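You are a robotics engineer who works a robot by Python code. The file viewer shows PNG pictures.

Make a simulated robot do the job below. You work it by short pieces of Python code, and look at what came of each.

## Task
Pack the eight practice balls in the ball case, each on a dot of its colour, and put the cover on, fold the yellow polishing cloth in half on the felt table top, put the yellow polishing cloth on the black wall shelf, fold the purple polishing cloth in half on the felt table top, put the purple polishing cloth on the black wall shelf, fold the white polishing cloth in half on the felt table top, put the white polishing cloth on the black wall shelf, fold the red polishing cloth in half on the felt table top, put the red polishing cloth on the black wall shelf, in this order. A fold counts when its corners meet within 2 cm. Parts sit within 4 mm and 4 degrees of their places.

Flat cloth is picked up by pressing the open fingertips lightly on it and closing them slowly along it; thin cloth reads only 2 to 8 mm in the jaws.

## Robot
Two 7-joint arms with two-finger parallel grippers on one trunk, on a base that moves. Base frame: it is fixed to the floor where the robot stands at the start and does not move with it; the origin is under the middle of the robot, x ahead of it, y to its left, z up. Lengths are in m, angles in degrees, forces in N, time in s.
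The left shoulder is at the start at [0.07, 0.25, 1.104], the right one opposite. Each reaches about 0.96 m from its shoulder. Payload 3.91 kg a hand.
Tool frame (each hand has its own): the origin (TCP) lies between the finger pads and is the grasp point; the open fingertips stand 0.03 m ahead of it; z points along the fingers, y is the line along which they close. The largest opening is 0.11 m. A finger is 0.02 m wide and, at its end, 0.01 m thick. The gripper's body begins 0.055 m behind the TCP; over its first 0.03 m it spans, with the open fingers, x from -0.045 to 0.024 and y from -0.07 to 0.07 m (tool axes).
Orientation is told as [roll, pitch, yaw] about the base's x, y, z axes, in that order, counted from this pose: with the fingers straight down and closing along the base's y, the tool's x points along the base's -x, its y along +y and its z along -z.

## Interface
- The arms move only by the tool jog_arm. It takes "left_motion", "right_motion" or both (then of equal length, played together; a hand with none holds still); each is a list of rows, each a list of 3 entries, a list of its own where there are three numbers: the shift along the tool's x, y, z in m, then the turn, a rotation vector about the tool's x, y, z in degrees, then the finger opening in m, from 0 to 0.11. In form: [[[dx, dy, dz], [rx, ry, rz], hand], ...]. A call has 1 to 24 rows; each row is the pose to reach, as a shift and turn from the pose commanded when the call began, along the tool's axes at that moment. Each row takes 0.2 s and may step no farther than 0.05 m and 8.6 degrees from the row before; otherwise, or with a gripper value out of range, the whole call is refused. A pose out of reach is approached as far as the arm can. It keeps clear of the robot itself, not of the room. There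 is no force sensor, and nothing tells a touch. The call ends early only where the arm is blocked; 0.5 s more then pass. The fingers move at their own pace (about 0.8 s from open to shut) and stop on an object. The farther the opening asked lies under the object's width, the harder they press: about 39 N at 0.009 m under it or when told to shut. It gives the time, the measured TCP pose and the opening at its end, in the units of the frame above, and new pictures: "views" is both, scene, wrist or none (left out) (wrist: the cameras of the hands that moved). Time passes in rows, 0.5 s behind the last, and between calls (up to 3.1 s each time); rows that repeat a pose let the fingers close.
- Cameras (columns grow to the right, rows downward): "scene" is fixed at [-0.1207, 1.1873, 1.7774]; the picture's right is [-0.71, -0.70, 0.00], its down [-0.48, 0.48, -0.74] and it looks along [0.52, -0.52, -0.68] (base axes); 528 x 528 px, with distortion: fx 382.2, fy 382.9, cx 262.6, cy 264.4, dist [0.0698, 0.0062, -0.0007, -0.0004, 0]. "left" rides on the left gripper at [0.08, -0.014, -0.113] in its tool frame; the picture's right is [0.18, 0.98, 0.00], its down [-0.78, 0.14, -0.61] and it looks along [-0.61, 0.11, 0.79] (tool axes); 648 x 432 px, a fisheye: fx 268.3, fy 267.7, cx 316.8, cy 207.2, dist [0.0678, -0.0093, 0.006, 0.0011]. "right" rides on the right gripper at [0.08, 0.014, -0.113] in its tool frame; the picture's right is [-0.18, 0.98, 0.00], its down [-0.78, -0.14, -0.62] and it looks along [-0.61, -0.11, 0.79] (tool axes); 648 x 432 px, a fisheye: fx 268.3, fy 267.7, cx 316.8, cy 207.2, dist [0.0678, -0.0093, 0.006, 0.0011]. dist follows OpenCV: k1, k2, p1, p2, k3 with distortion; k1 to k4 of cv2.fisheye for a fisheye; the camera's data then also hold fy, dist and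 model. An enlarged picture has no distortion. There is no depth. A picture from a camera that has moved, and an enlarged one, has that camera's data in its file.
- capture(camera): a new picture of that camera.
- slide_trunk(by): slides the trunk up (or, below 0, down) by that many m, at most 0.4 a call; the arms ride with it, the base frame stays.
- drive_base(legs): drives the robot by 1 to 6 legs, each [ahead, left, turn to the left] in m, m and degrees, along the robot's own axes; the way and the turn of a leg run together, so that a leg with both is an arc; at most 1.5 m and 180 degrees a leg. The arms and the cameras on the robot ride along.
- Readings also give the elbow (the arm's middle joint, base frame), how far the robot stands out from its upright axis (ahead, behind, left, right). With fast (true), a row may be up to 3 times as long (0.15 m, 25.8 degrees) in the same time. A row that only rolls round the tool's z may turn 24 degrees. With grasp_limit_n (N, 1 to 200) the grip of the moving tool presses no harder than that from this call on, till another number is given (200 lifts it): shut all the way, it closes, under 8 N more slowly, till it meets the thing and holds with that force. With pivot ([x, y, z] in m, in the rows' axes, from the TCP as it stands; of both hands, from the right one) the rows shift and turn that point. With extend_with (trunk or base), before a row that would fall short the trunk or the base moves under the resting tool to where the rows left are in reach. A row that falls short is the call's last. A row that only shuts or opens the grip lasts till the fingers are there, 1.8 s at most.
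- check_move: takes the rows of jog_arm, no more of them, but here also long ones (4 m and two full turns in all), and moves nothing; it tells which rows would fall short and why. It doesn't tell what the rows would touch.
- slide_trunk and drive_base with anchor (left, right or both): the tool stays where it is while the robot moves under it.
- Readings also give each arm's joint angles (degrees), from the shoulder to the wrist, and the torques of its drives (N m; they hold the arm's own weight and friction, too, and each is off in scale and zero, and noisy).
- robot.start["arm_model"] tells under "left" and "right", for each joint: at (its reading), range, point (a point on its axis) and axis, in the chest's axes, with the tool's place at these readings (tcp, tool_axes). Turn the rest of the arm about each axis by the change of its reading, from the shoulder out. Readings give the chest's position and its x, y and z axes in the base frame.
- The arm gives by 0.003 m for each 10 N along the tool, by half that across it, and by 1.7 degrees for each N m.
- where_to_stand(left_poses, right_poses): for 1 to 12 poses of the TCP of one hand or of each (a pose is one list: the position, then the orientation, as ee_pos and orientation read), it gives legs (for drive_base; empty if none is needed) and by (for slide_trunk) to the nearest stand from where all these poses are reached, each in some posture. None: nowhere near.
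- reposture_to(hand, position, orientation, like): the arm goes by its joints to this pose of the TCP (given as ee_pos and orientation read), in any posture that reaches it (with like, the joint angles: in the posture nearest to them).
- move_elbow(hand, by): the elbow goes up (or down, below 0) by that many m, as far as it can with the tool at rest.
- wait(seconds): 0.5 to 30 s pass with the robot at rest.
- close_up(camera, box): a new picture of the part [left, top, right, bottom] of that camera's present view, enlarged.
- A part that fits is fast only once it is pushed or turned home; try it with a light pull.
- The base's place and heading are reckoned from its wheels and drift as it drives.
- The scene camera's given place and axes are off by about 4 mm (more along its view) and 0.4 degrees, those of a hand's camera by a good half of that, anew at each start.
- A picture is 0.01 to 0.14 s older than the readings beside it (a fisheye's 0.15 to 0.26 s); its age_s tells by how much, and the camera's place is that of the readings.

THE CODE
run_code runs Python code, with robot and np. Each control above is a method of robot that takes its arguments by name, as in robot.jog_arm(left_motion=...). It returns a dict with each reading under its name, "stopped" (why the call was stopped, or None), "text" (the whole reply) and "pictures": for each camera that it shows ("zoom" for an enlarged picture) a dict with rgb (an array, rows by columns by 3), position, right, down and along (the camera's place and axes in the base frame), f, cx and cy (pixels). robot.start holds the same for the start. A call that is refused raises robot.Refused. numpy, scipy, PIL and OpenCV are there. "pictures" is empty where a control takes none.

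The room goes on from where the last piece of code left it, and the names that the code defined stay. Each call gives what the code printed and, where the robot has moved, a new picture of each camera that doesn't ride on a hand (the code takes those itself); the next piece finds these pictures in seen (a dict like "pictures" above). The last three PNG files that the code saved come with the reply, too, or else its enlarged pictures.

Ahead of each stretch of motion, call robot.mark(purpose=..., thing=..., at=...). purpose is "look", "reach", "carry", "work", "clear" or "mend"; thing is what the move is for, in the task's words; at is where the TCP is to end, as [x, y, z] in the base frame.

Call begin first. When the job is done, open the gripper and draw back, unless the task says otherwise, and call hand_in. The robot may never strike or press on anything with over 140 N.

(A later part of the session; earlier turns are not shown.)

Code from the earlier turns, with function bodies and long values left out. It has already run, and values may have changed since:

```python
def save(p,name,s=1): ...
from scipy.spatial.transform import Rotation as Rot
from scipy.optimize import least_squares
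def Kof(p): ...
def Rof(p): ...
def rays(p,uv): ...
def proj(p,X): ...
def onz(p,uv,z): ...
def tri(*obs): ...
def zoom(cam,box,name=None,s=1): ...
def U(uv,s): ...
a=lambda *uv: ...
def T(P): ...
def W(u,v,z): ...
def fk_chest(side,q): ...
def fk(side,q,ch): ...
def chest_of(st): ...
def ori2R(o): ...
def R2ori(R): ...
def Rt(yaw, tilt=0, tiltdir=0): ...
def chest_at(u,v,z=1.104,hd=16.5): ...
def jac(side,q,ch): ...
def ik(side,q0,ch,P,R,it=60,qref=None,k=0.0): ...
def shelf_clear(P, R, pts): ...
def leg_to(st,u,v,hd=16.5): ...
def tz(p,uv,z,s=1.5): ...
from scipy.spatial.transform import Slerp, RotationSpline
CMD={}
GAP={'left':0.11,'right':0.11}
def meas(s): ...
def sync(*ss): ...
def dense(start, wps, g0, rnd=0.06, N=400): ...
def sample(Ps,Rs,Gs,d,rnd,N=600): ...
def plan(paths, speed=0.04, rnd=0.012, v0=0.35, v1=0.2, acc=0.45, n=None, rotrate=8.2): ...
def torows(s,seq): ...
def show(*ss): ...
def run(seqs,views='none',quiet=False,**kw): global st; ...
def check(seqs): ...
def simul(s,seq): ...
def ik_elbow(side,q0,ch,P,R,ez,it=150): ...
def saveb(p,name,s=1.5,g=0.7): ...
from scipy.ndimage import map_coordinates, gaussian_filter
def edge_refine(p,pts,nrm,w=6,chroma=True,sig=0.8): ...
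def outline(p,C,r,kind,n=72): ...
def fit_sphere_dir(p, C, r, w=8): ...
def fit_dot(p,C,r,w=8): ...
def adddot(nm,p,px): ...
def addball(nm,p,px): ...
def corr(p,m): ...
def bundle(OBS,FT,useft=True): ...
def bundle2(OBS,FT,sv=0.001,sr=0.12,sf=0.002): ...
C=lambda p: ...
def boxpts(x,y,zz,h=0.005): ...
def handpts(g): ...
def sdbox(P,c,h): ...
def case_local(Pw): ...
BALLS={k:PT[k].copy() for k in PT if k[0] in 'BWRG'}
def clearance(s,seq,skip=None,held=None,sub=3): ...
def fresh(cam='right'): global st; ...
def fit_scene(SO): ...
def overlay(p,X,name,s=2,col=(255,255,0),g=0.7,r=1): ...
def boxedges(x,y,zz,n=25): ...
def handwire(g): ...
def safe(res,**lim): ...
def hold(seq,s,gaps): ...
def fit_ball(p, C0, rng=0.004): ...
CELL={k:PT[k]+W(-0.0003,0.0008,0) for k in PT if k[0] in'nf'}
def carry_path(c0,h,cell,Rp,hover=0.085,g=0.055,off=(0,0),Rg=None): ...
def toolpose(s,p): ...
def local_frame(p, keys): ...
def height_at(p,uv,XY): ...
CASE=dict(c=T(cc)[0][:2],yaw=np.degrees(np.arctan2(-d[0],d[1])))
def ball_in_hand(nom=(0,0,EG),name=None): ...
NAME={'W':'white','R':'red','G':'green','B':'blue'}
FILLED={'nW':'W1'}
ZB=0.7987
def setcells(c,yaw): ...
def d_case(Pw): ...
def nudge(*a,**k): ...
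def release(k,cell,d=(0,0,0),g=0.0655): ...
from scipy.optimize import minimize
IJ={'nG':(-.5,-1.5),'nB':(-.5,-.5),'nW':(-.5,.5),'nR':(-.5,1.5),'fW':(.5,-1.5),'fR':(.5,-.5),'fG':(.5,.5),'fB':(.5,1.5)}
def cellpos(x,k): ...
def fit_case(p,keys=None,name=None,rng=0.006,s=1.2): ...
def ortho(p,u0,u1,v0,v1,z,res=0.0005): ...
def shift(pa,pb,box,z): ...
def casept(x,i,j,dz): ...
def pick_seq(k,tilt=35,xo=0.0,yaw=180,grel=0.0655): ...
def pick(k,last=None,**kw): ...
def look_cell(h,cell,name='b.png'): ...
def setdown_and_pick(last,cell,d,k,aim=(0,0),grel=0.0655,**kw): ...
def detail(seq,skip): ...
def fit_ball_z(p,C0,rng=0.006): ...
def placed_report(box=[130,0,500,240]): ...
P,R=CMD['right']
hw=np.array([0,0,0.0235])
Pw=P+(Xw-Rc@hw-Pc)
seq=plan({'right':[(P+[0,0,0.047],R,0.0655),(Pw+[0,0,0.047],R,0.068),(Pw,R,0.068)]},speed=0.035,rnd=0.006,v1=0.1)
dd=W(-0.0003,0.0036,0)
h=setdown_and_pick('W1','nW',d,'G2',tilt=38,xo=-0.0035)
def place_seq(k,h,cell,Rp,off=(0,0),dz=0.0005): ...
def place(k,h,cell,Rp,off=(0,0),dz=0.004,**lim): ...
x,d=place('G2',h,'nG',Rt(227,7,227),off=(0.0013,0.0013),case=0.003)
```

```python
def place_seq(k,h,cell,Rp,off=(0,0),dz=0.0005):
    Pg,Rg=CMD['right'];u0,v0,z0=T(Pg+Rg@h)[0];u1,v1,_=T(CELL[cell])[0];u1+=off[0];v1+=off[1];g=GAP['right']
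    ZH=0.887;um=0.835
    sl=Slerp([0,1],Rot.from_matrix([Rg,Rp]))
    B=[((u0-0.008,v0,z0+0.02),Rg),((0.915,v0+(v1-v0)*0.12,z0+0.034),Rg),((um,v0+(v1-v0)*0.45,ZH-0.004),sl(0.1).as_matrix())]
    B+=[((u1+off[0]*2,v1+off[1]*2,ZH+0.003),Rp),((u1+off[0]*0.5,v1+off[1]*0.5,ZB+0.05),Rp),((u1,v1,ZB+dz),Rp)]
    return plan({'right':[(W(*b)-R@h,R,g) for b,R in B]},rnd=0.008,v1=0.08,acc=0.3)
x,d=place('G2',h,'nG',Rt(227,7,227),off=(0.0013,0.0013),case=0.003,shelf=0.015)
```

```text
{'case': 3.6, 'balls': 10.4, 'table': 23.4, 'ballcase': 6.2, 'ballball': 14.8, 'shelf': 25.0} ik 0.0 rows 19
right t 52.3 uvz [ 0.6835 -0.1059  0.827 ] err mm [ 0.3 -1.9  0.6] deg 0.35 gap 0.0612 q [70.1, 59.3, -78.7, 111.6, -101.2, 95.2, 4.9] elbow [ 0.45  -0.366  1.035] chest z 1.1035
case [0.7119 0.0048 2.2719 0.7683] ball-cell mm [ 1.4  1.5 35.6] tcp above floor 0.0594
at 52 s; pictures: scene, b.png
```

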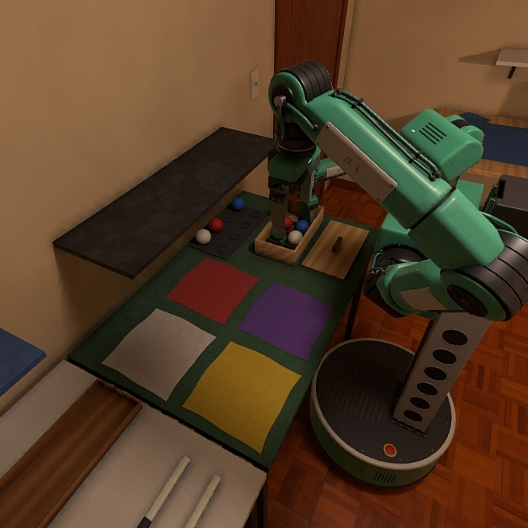

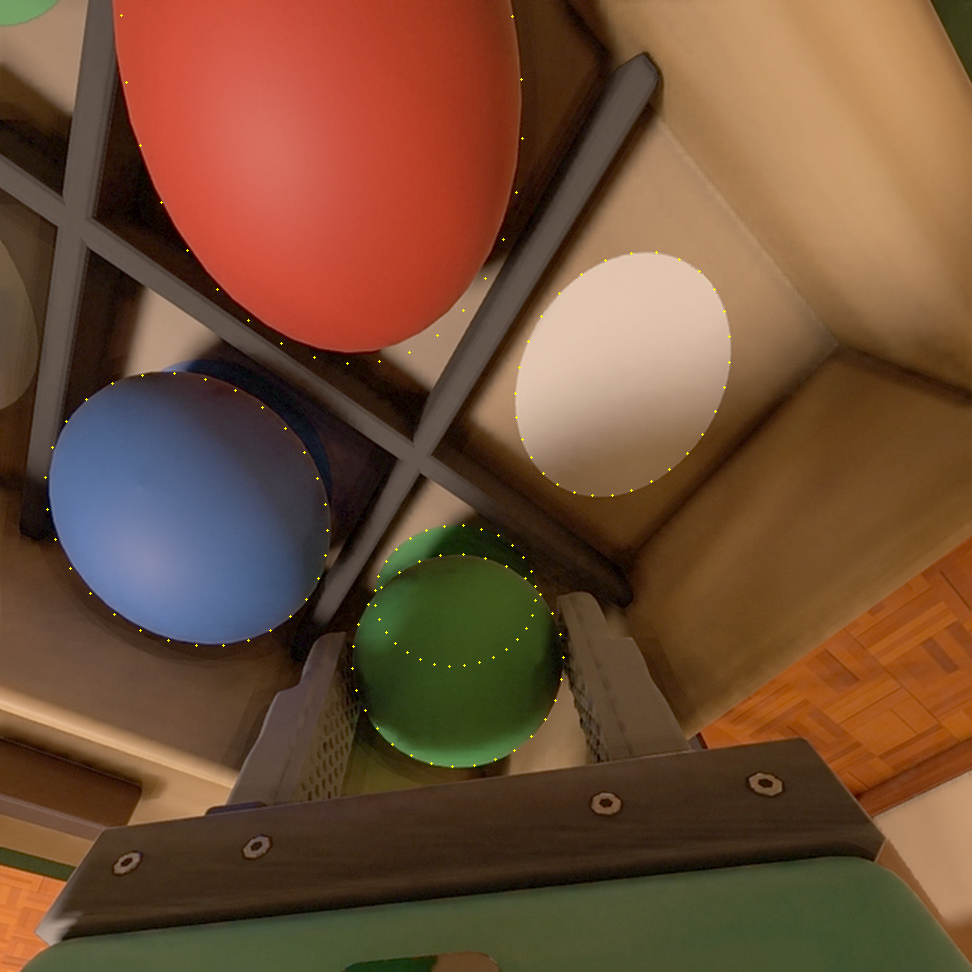

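```python
d[2]-=0.0006
h=setdown_and_pick('G2','nG',d,'B2',aim=(0.0008,0.0008),grel=0.0648,tilt=38,xo=0.0035)
```

```text
released: case [0.7114 0.0066 2.2114 0.7676] nominal ball-cell [ 1.9  1.6 29.2]
{'case': 3.7, 'balls': 1.9, 'table': 18.6, 'ballcase': 9000.0, 'ballball': 9000.0, 'shelf': 23.0} ik 0.0 rows 16
right t 57.4 uvz [ 0.9873 -0.0591  0.8151] err mm [-1.3 -0.6 -1.3] deg 0.32 gap 0.0608 q [67.3, 36.3, -72.1, 73.2, -132.9, 57.7, 41.8] elbow [ 0.553 -0.254  0.98 ] chest z 1.1049
ball in tool mm [ 4.8 -0.1 23.6] 0.69 uvz [ 1.0057 -0.0588  0.7978] tcp [ 0.9874 -0.0589  0.8134]
at 57 s; pictures: scene, b.png, a.png
```

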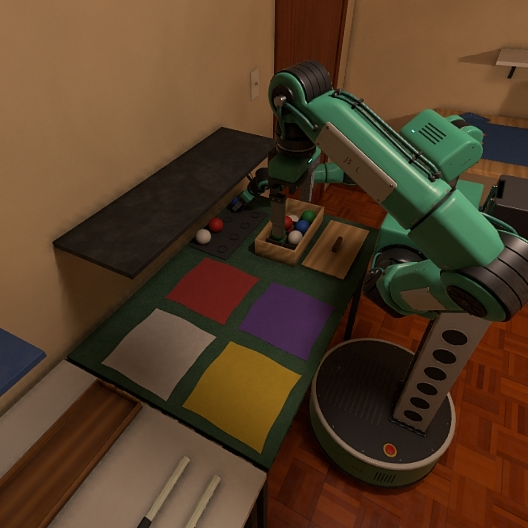

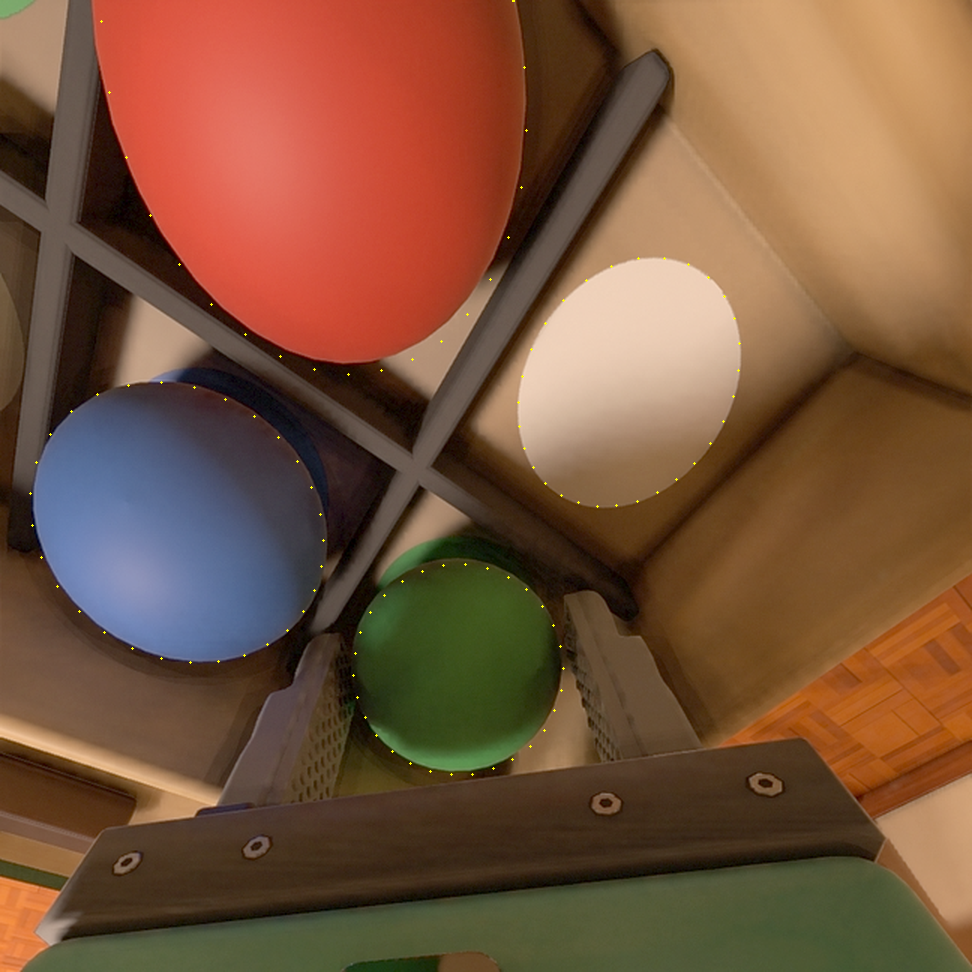

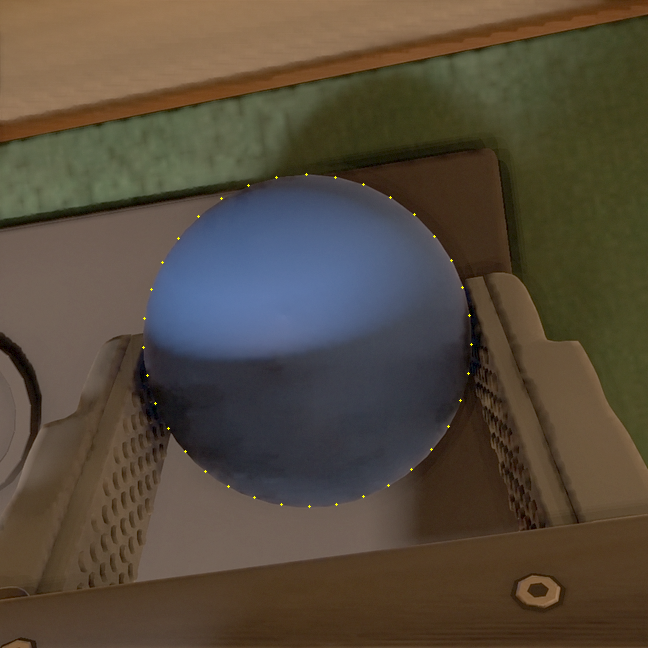

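```python
setcells((0.712,0.007),2.1)
x,d=place('B2',h,'fB',Rt(227,6,47),off=(-0.0008,-0.0008),case=0.0025,shelf=0.012)
```

```text
{'case': 4.0, 'balls': 9.4, 'table': 22.8, 'ballcase': 6.7, 'ballball': 15.1, 'shelf': 29.0} ik 0.0 rows 18
right t 61.2 uvz [0.7409 0.1182 0.8252] err mm [ 0.3  0.6 -0.5] deg 0.18 gap 0.0608 q [71.0, 33.2, -79.0, 103.3, -107.8, 88.2, 21.2] elbow [ 0.571 -0.231  0.995] chest z 1.1049
case [0.7143 0.0084 3.1902 0.7639] ball-cell mm [-0.1 -4.  38.8] tcp above floor 0.0617
at 61 s; pictures: scene, b.png
```

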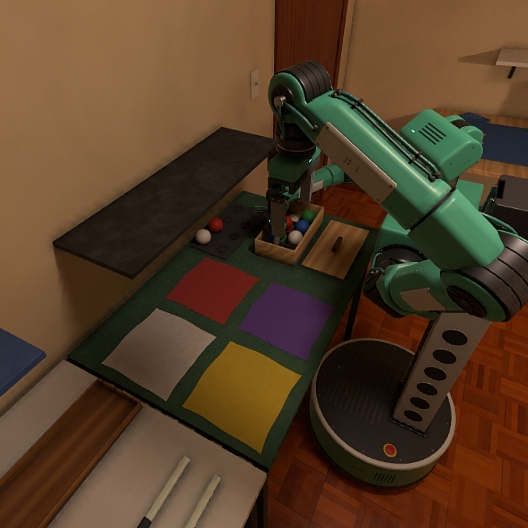

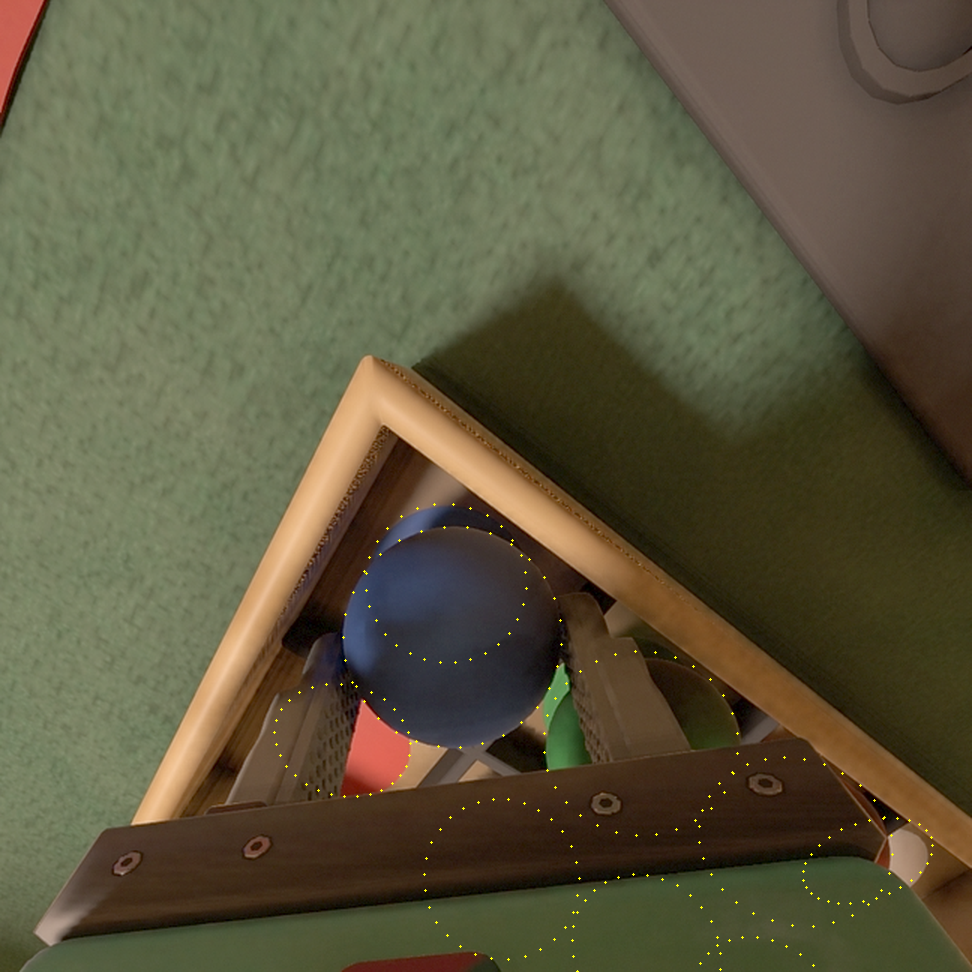

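```python
def fit_case(p,keys=None,name=None,rng=0.006,s=1.2):
    keys=keys or [k for k in IJ if k not in FILLED] or list(IJ);im=np.log(gaussian_filter(p['rgb'].astype(float),(.8,.8,0))+15);im=im-0.7*im.mean(2,keepdims=True)
    H,Wd=im.shape[:2];x0=np.r_[CASE['c'],CASE['yaw'],0.768]
    def score(x,d):
        o=[outline(p,cellpos(x,k),0.0275,'dot',60) for k in keys];uv=np.concatenate([a for a,b in o]);nr=np.concatenate([b for a,b in o])
        ok=(uv>4).all(1)&(uv[:,0]<Wd-4)&(uv[:,1]<H-4)
        sm=lambda Q:np.stack([map_coordinates(im[...,k],[Q[:,1],Q[:,0]],order=1,mode='nearest') for k in range(3)],-1)
        g=np.linalg.norm(sm(uv+nr*d)-sm(uv-nr*d),axis=1);return -np.sum(np.minimum(g,0.35)*ok)+0.5*np.sum(((x-x0)/[.002,.002,.2,.001])**2)*0.6
    sc=np.array([.001,.001,.2,.001])
    best=min(((score(x0+[a,b,0,0],3),tuple(x0+[a,b,0,0])) for a in np.linspace(-rng,rng,9) for b in np.linspace(-rng,rng,9)));x=np.array(best[1])
    for d in(3,1.2):
        r=minimize(lambda y:score(x+y*sc,d),np.zeros(4),method='Nelder-Mead',options=dict(initial_simplex=np.r_[np.zeros((1,4)),np.eye(4)],xatol=0.02,fatol=1e-3));x=x+r.x*sc
    return x
x,d=look_cell(h,'fB')
p=C(zoom('right',[150,10,500,240]))
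pts=[casept(x,i,j,0.0705) for i in(0.085,0.077) for j in np.linspace(-0.16,0.162,50)]+[casept(x,i,j,0.0705) for j in(0.162,0.154) for i in np.linspace(-0.085,0.085,30)]
overlay(p,np.array(pts),'a.png',1.5,col=(255,0,255))
```

```text
case [0.7125 0.0087 2.0832 0.7664] ball-cell mm [-0.6 -3.6 36.3] tcp above floor 0.0592
at 61 s; pictures: b.png, a.png
```

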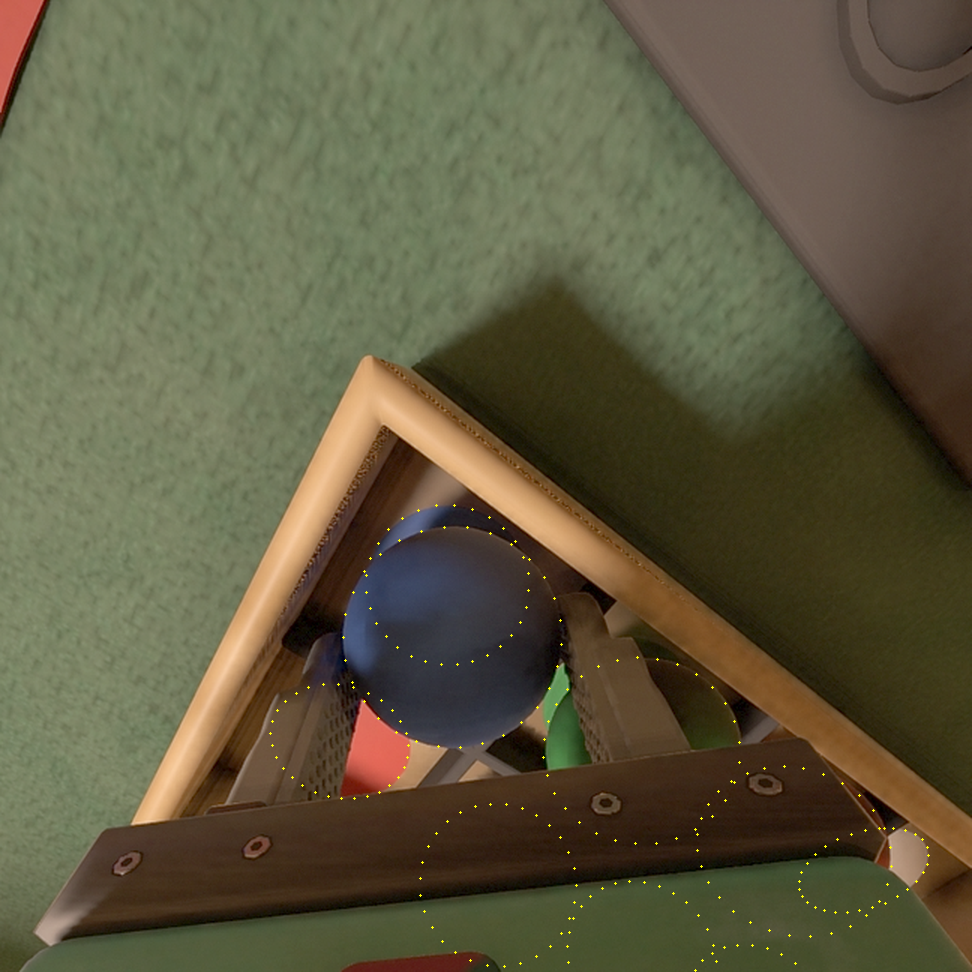

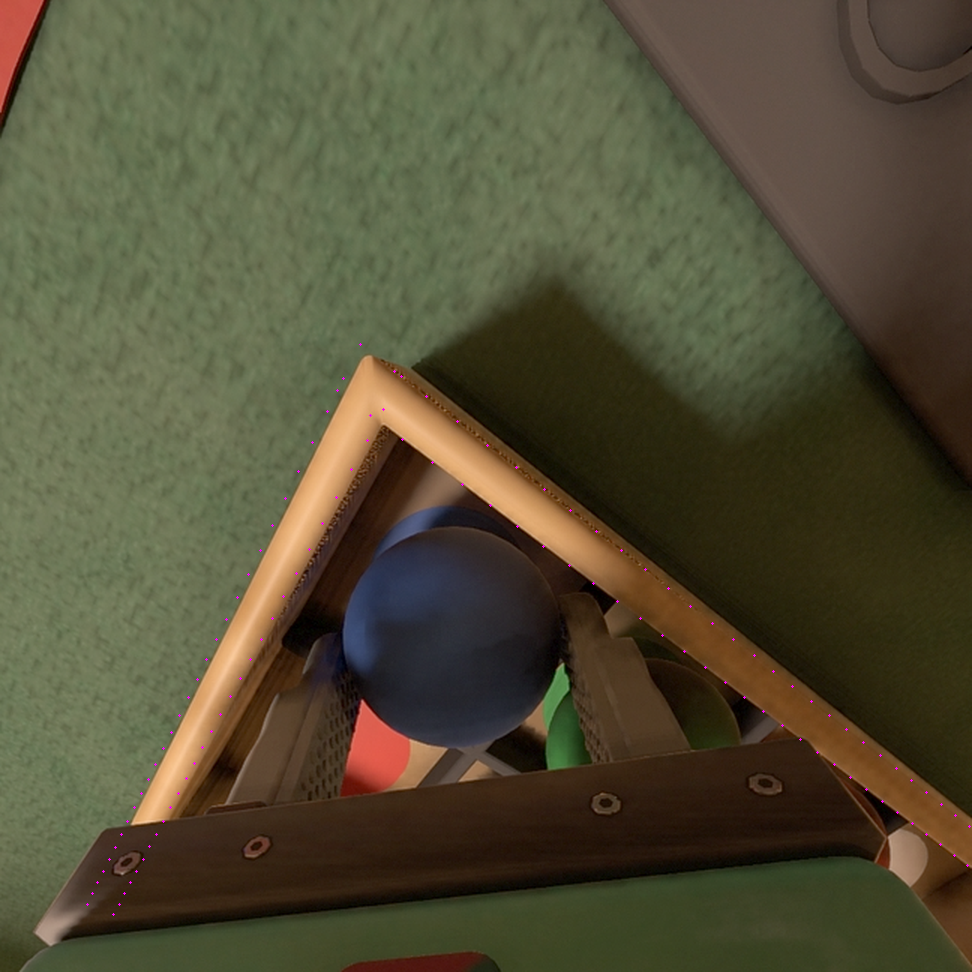

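```python
d=np.array([-0.0006,-0.003,0.0354])
h=setdown_and_pick('B2','fB',d,'R2',aim=(-0.0006,-0.0006),grel=0.0648,tilt=38,xo=-0.004)
```

```text
released: case [0.7119 0.009  2.2982 0.769 ] nominal ball-cell [ 1.2 -0.8 29.3]
{'case': 2.5, 'balls': 0.6, 'table': 23.2, 'ballcase': 9000.0, 'ballball': 9000.0, 'shelf': 18.0} ik 0.0 rows 15
right t 66.3 uvz [0.997  0.1204 0.8218] err mm [-0.9 -0.7  0.8] deg 0.4 gap 0.0607 q [70.8, 17.6, -76.0, 66.2, -140.0, 64.4, 53.8] elbow [ 0.608 -0.134  0.982] chest z 1.1048
ball in tool mm [-4.7 -0.1 25.3] 0.77 uvz [1.0087 0.1205 0.7984] tcp [0.9967 0.1204 0.8211]
at 66 s; pictures: scene, b.png, a.png
```

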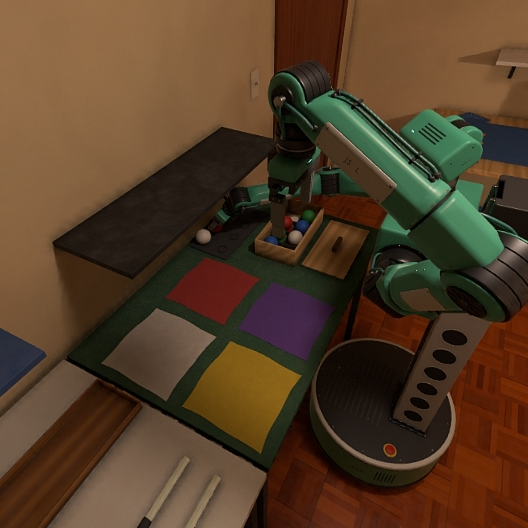

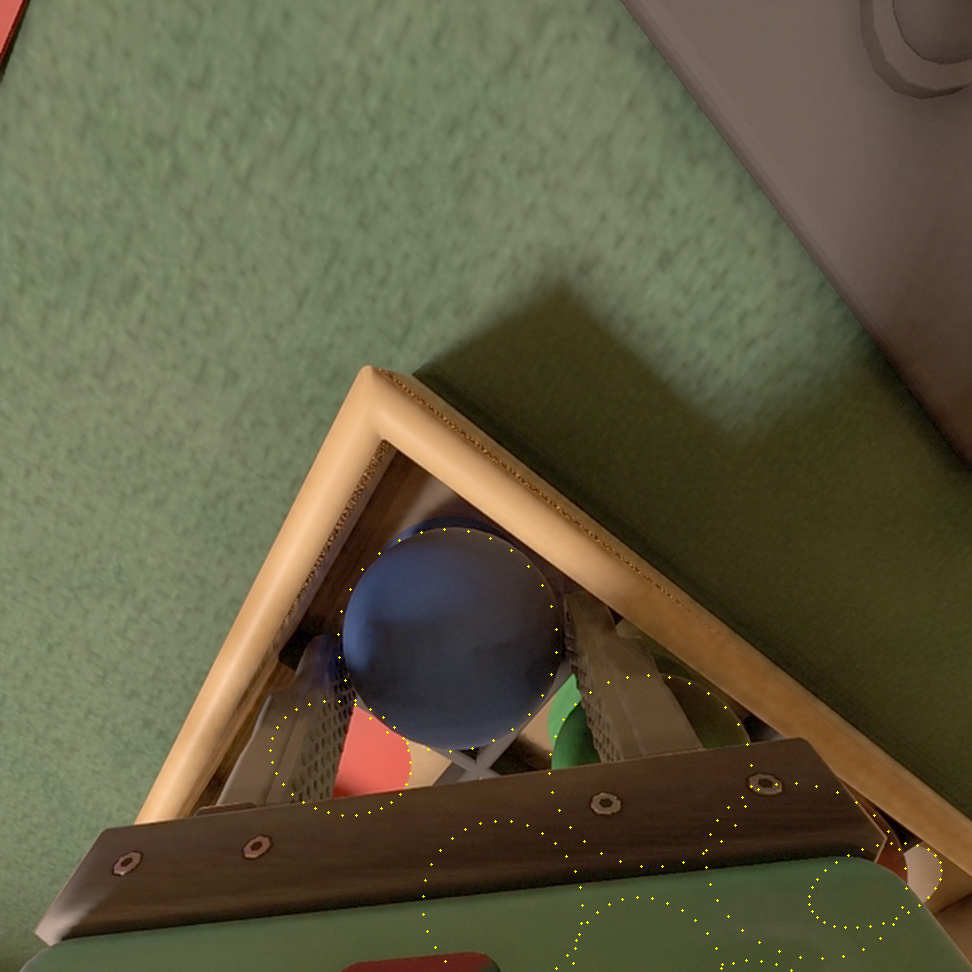

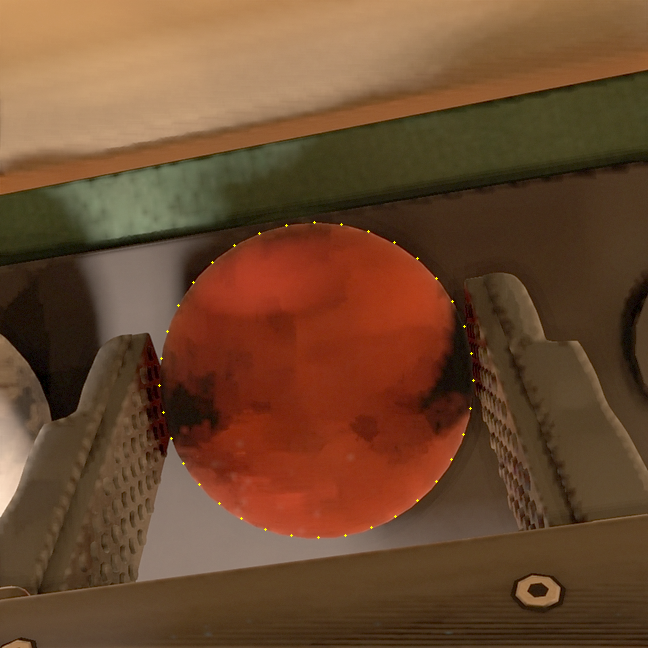

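```python
setcells((0.712,0.0076),2.1)
x,d=place('R2',h,'nR',Rt(137,6,137),off=(0.0008,-0.0006),case=0.0025,shelf=0.012)
```

```text
{'case': 3.9, 'balls': 10.1, 'table': 24.5, 'ballcase': 6.8, 'ballball': 15.2, 'shelf': 23.0} ik 0.0 rows 18
right t 70.1 uvz [0.6747 0.1162 0.8259] err mm [-0.6  0.2 -1.5] deg 0.22 gap 0.0607 q [69.2, 34.9, -78.2, 110.2, -101.0, 92.7, 116.2] elbow [ 0.56  -0.243  0.987] chest z 1.1039
case [0.712  0.0074 2.0996 0.7679] ball-cell mm [ 1.1 -0.2 32.1] tcp above floor 0.0567
at 70 s; pictures: scene, b.png
```

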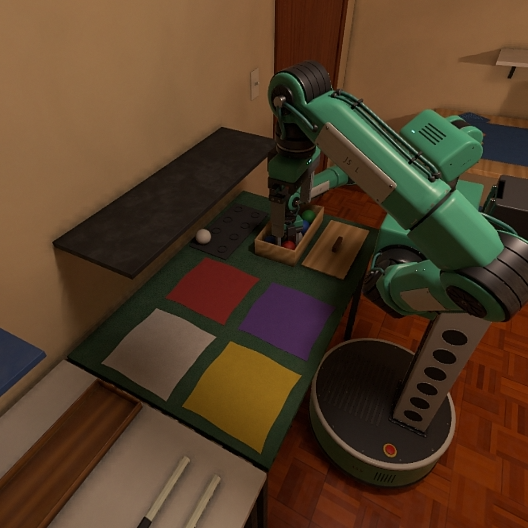

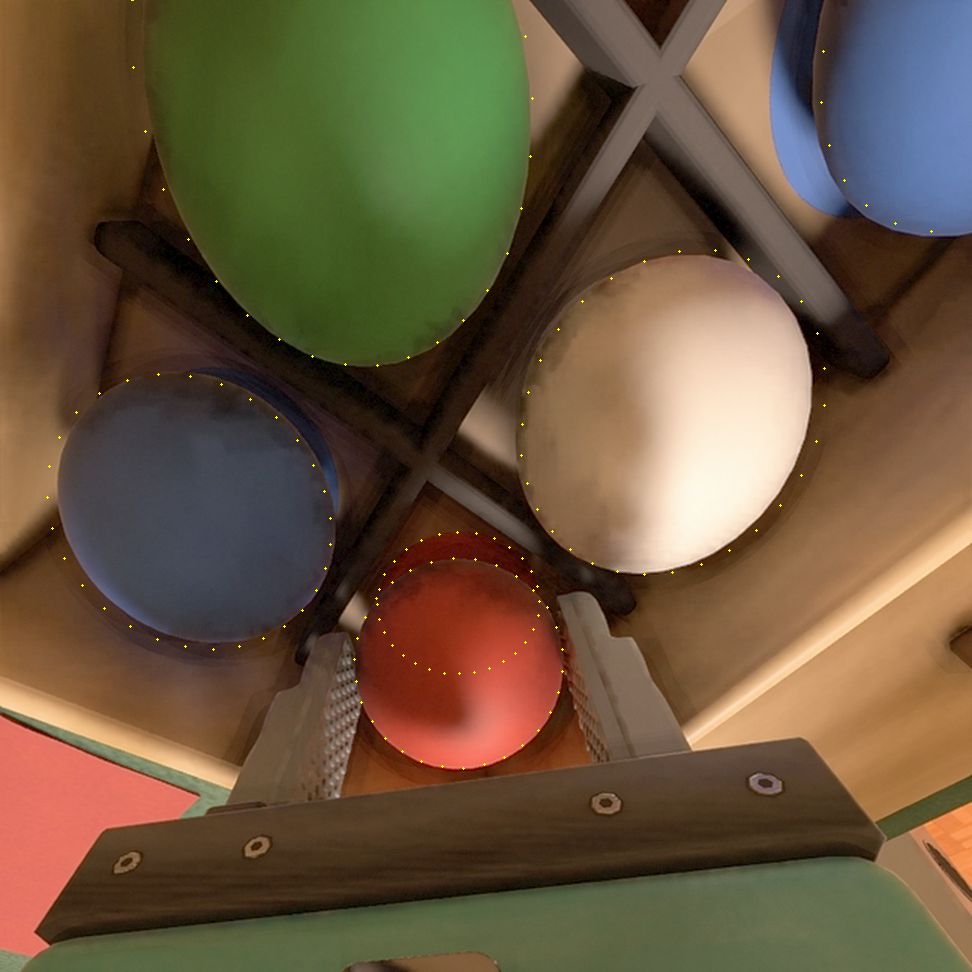

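```python
p=C(zoom('right',[150,10,500,240]))
zs=[fit_ball(p,BALLS[k])[0] for k in('B2','W1')];print(T(zs),T([BALLS['B2'],BALLS['W1']]))
dzz=np.clip(0.0321-(np.mean([z_[2] for z_ in zs])-(0.7679+0.0303)),0.032,0.035);print(dzz)
d=np.array([0.0017,-0.0008,dzz-0.0004])
h=setdown_and_pick('R2','nR',d,'W2',aim=(0.0006,-0.0005),grel=0.0648,tilt=38,xo=0.004)
```

```text
[[0.7457 0.1236 0.7956]
 [0.6729 0.0457 0.7966]] [[0.7462 0.1238 0.7987]
 [0.6721 0.0443 0.7987]]
0.03419155431575358
released: case [0.712  0.0076 2.1    0.768 ] nominal ball-cell [-0.6  0.5 28.8]
{'case': 3.4, 'balls': 1.5, 'table': 18.3, 'ballcase': 9000.0, 'ballball': 9000.0, 'shelf': 22.0} ik 0.0 rows 15
right t 75.5 uvz [0.9904 0.209  0.8157] err mm [-2.6 -1.7 -0.4] deg 0.44 gap 0.0605 q [77.8, 8.2, -90.3, 59.6, -133.5, 61.0, 63.1] elbow [ 0.632 -0.066  1.02 ] chest z 1.1049
ball in tool mm [ 5.3 -1.8 24.9] 0.82 uvz [1.0105 0.211  0.7977] tcp [0.9909 0.2092 0.814 ]
at 76 s; pictures: scene, b.png, a.png
```

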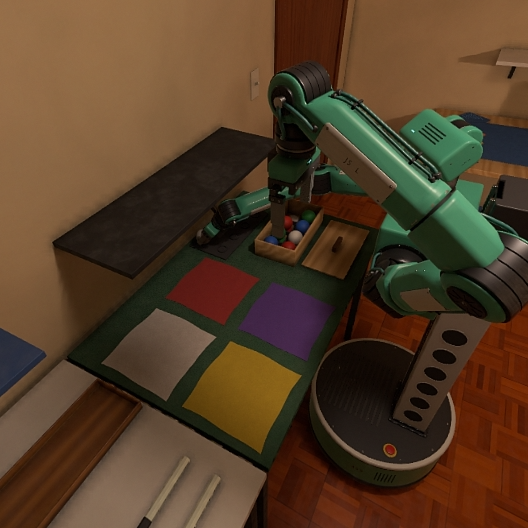

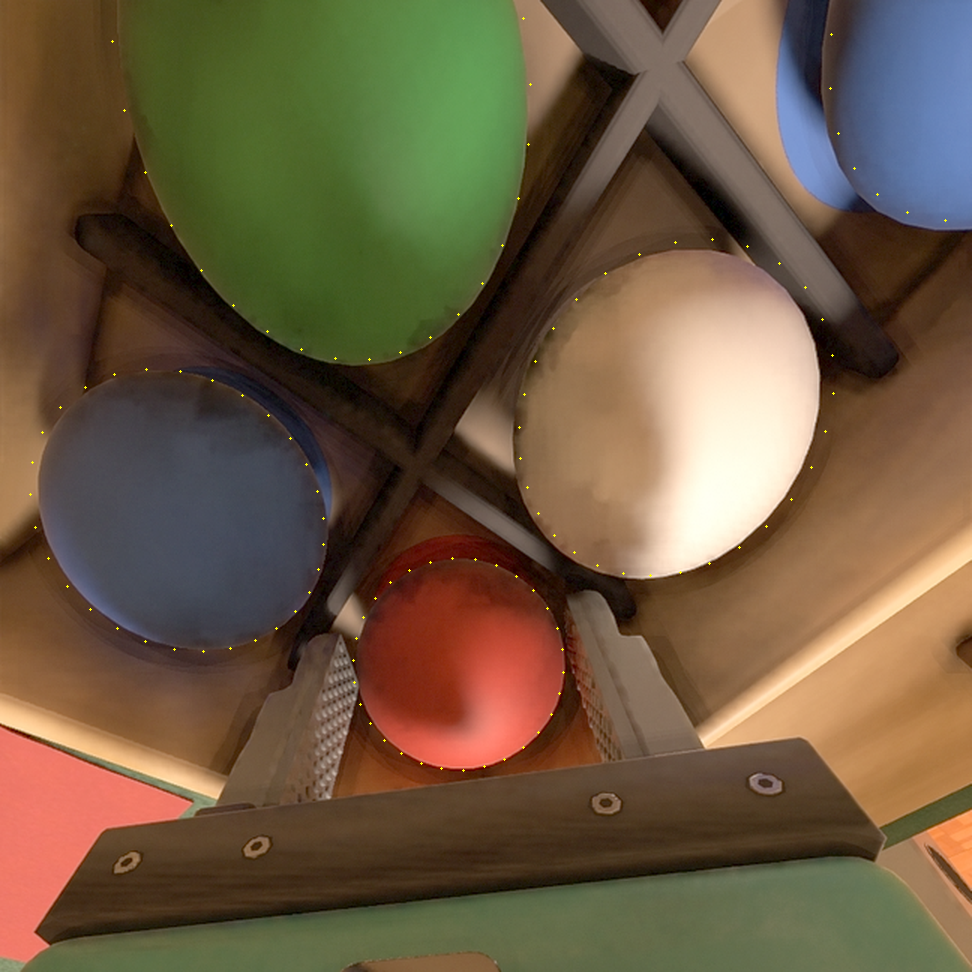

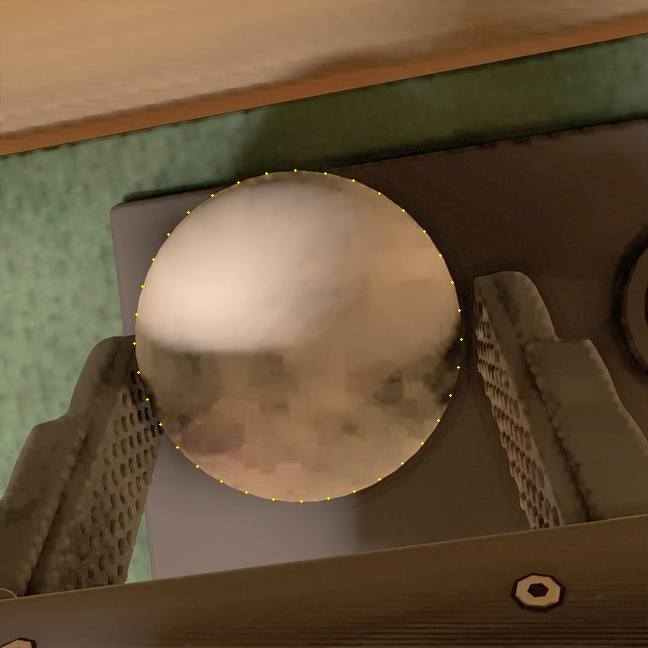

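```python
h=np.array([0.0053,-0.0002,0.0245])
x,d=place('W2',h,'fW',Rt(137,6,-43),off=(-0.0004,0.001),case=0.0025,shelf=0.012)
h=ball_in_hand(h,name='a.png')
```

```text
{'case': 4.1, 'balls': 8.9, 'table': 23.6, 'ballcase': 6.6, 'ballball': 14.6, 'shelf': 22.0} ik 0.0 rows 19
right t 79.6 uvz [ 0.749  -0.1025  0.8246] err mm [ 0.6 -2.2 -1.9] deg 0.24 gap 0.0605 q [74.7, 56.2, -83.3, 105.1, -106.1, 86.4, 92.3] elbow [ 0.469 -0.353  1.043] chest z 1.1047
case [0.7089 0.0065 2.0315 0.768 ] ball-cell mm [ 1.5 -0.1 33.1] tcp above floor 0.0569
ball in tool mm [ 5.2 -0.2 25.2] 0.74 uvz [ 0.753  -0.1076  0.8003] tcp [ 0.7471 -0.1024  0.8249]
at 80 s; pictures: scene, b.png, a.png
```

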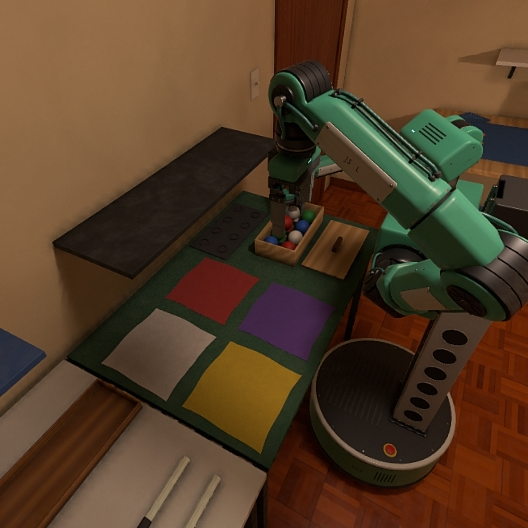

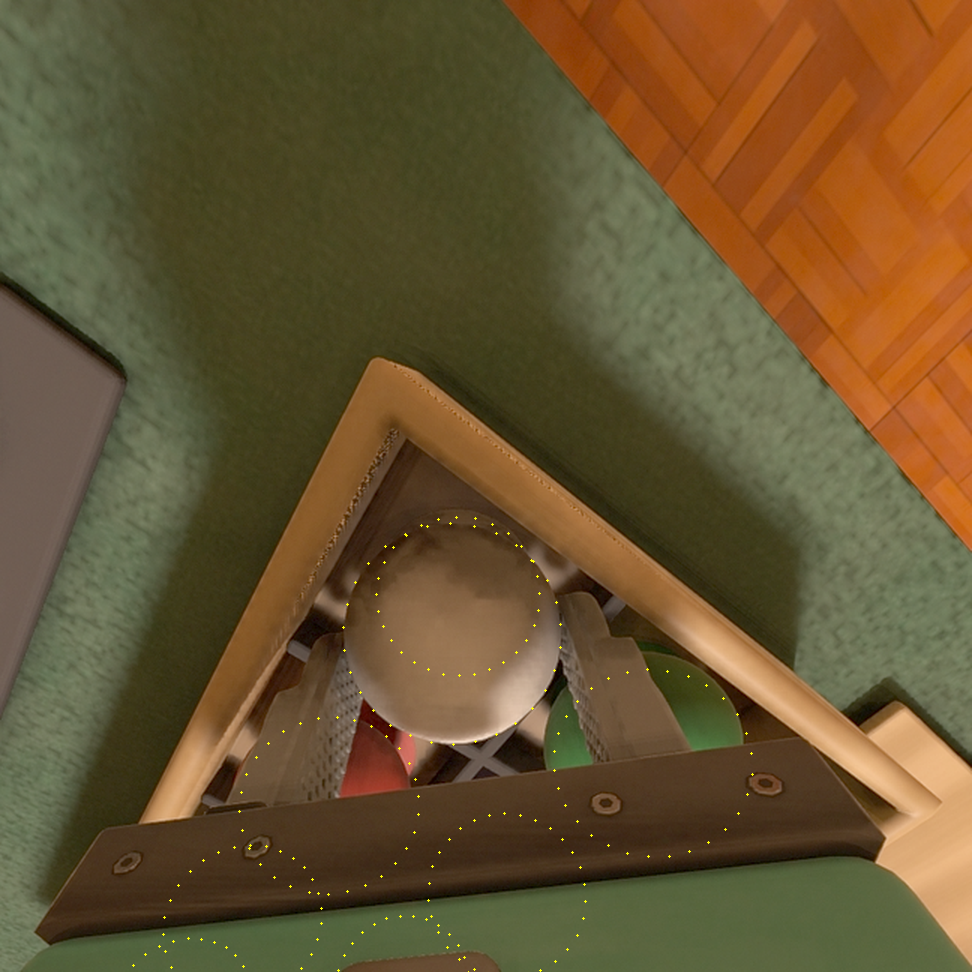

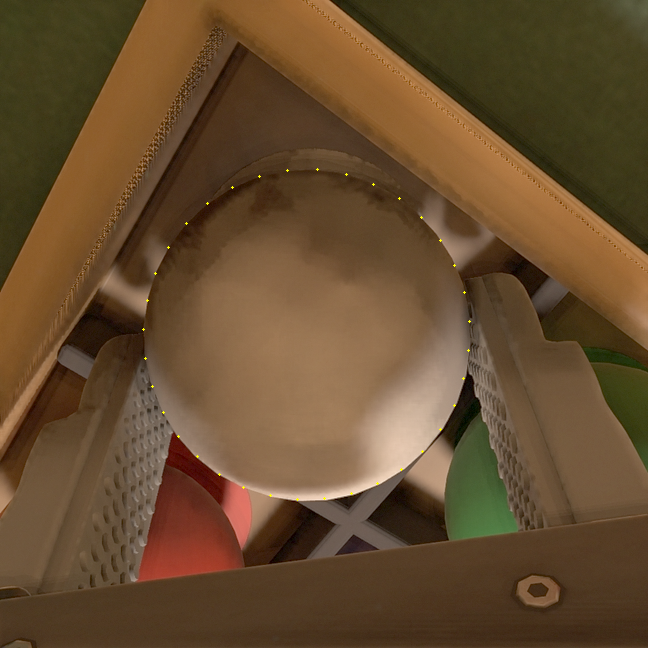

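```python
p0=zoom('right',[150,10,500,240]);p=C(p0);P,R=toolpose('right',p0);X=P+R@h
for zf in(0.767,0.769):
    ci=onz(p,U((402,431),1.5),zf+0.0705)[0];cc=ci+Rot.from_euler('z',2.1,degrees=True).apply(W(-0.0385,0.0385,0));cc[2]=zf
    print(zf,T(cc),(T(X-cc)*1000).round(1),'dot top px',((proj(p,cc+0.0275*W(np.cos(-0.75),np.sin(-0.75),0))+.5)*1.5).round(0))
print(T(CELL['fW']))
zs=[fit_ball(p,BALLS[k],0.003)[0] for k in('G2',)];print(T(zs),T(BALLS['G2']))
```

```text
0.767 [[ 0.7515 -0.1094  0.767 ]] [[ 1.4  1.8 33.3]] dot top px [[446. 513.]]
0.769 [[ 0.7514 -0.1096  0.769 ]] [[ 1.5  2.  31.3]] dot top px [[447. 514.]]
[[ 0.7547 -0.1064  0.7683]]
[[ 0.6827 -0.1131  0.8   ]] [[ 0.6777 -0.1096  0.7987]]
at 80 s; pictures: 137_zoom.png
```

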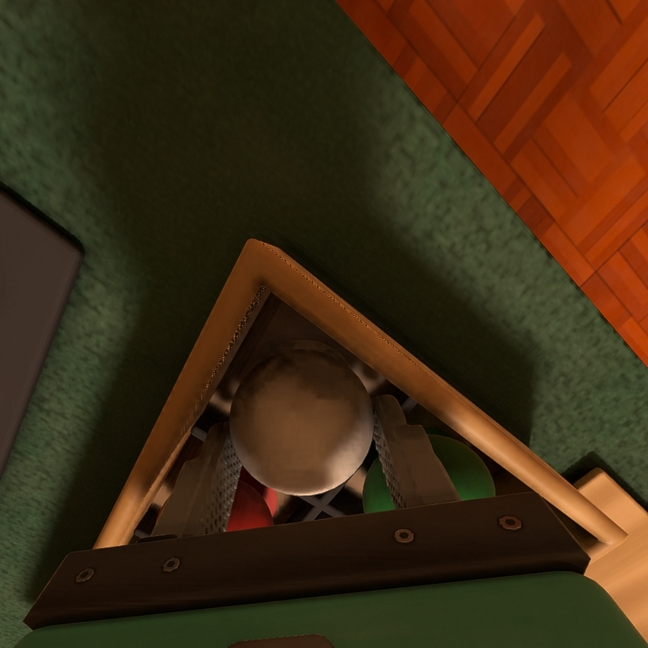

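```python
pa=C(zoom('right',[225,70,415,260]))
arc=[(222,187),(245,168),(270,156),(310,149),(350,154),(385,170)]
for zf in(0.767,0.769):
    Q=onz(pa,arc,zf);s=least_squares(lambda c:np.linalg.norm(Q[:,:2]-c,axis=1)-0.0275,CELL['fW'][:2]);cc=np.r_[s.x,zf]
    print(zf,T(cc),(T(X-cc)*1000).round(1),(s.fun*1000).round(2))
ci=onz(p,U((378,357),1.5),0.768+0.0695)[0];cc=ci+Rot.from_euler('z',2.1,degrees=True).apply(W(-0.0455,0.0445,0));print((T(X-cc)*1000).round(1))
```

```text
0.767 [[ 0.7532 -0.1089  0.767 ]] [[-0.3  1.3 33.3]] [ 0.11  0.04 -0.05 -0.16 -0.04  0.17]
0.769 [[ 0.7534 -0.1092  0.769 ]] [[-0.4  1.6 31.3]] [ 0.07  0.04 -0.03 -0.13 -0.03  0.12]
[[ -0.6   2.7 -37.2]]
at 80 s; pictures: 138_zoom.png
```

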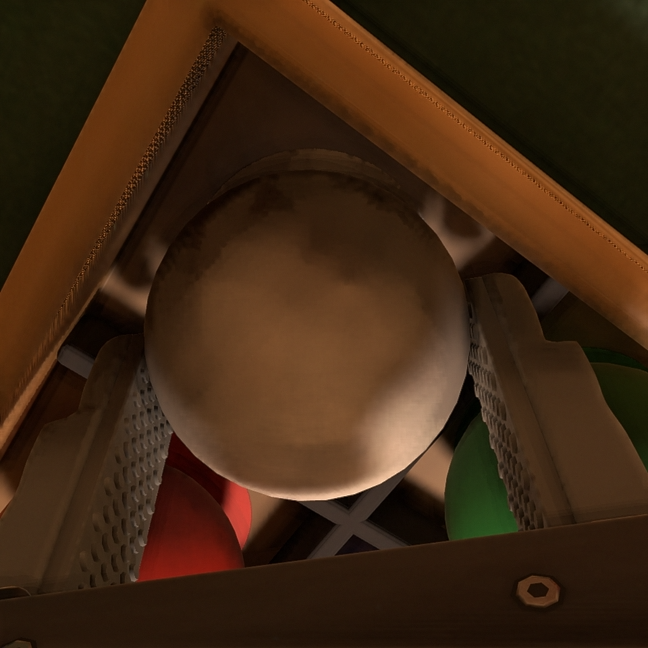

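```python
setdown_and_pick('W2','fW',np.array([-0.0004,0.0015,0.0322]),None,aim=(-0.0004,0.0007),grel=0.0648)
P,R=CMD['right'];Rc_=Rt(270)
up=P-R[:,2]*0.075
seq=plan({'right':[(P-R[:,2]*0.055,R,0.0648),(up+W(-0.01,0.004,0.004),Slerp([0,1],Rot.from_matrix([R,Rc_]))(0.03).as_matrix(),0.0648),(W(0.575,0.0,0.945),Rc_,0.05)]},rnd=0.008,v1=0.35)
safe(clearance('right',seq['right']),balls=-0.002,case=0.002)
robot.mark(purpose='reach',thing='cover of the ball case',at=W(0.516,-0.005,0.81).tolist())
run(seq)
st=robot.slide_trunk(by=0.16,anchor='right');print(st['text'])
show('right')
```

```text
released: case [0.7127 0.0053 2.0566 0.7681] nominal ball-cell [-1.2  0.5 31.6]
{'case': 4.5, 'balls': 2.0, 'table': 33.4, 'ballcase': 9000.0, 'ballball': 9000.0, 'shelf': 30.0} ik 0.0 rows 19
right t 85.1 uvz [0.5748 0.0009 0.9436] err mm [-0.2  0.9 -1.4] deg 0.28 gap 0.0507 q [85.7, 56.7, -78.9, 134.8, -86.7, 97.0, -11.6] elbow [ 0.48  -0.357  1.091] chest z 1.1034
time_s: 88.0
left_ee_pos: [0.2407, 0.7383, 1.5491]
left_orientation: [0.0, 0.2, 16.6]
left_finger_gap: 0.1102
left_joint angles: [25.6, 143.7, 9.6, 96.5, 149.8, -115.4, 12.9]
left_joint torques: [1.54, 11.63, 4.93, -5.79, -0.12, -0.04, -0.07]
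left_elbow: [-0.0886, 0.711, 1.5628]
right_ee_pos: [0.5502, 0.1643, 0.9429]
right_orientation: [0.1, 0.0, -73.6]
right_finger_gap: 0.0507
right_joint angles: [70.3, 56.0, -91.9, 131.1, -110.5, 83.8, -13.3]
right_joint torques: [16.05, 3.43, 6.2, 3.95, 0.03, -0.04, -0.03]
right_elbow: [0.5497, -0.2032, 1.1791]
trunk travel left (down, up): [-0.699, 0.241]
robot x, y, heading: [0.0991, 0.2598, 16.3]
stands out: [0.459, 0.29, 0.563, 0.639]
chest position: [0.1041, 0.2587, 1.2633]
chest axes: [[0.9583, 0.2859, -0.0019], [-0.2859, 0.9583, -0.0002], [0.0018, 0.0007, 1.0]]
right t 88.0 uvz [0.5742 0.0013 0.9429] err mm [-0.8  1.3 -2.1] deg 0.14 gap 0.0507 q [70.3, 56.0, -91.9, 131.1, -110.5, 83.8, -13.3] elbow [ 0.469 -0.351  1.179] chest z 1.2633
at 88 s; pictures: scene, b.png
```

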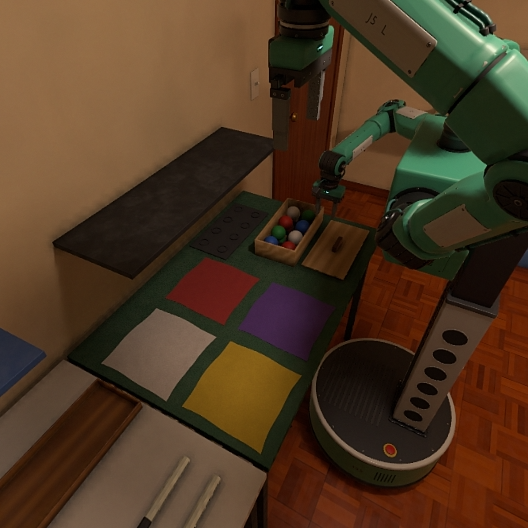

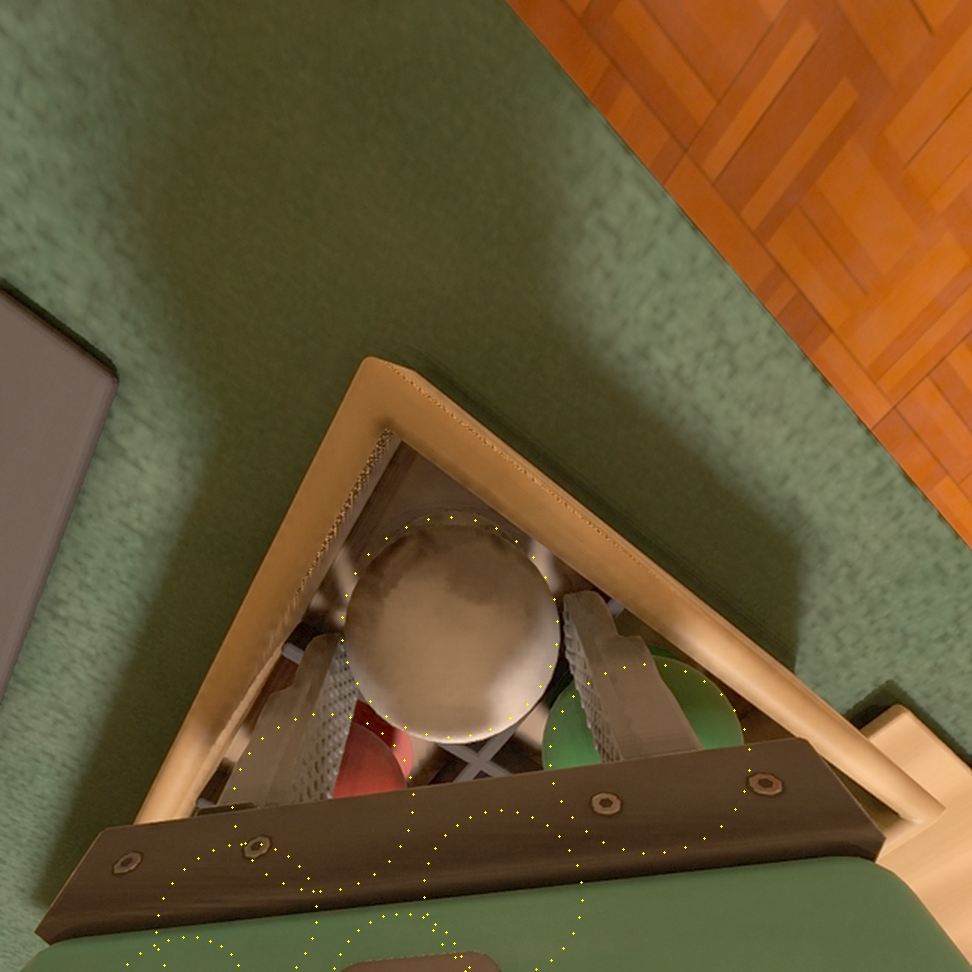

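```python
R6=robot.capture(camera='right')['pictures']['right'];saveb(R6,'r.png',1.5)
R6w=zoom('right',[130,0,560,240]);saveb(R6w,'a.png',1.5)
S6=zoom('scene',[245,180,365,300]);saveb(S6,'b.png',2)
print(R6w['f'],R6w['cx'],R6w['cy'])
```

```text
259.5 258.4 469.4
at 88 s; pictures: r.png, a.png, b.png
```

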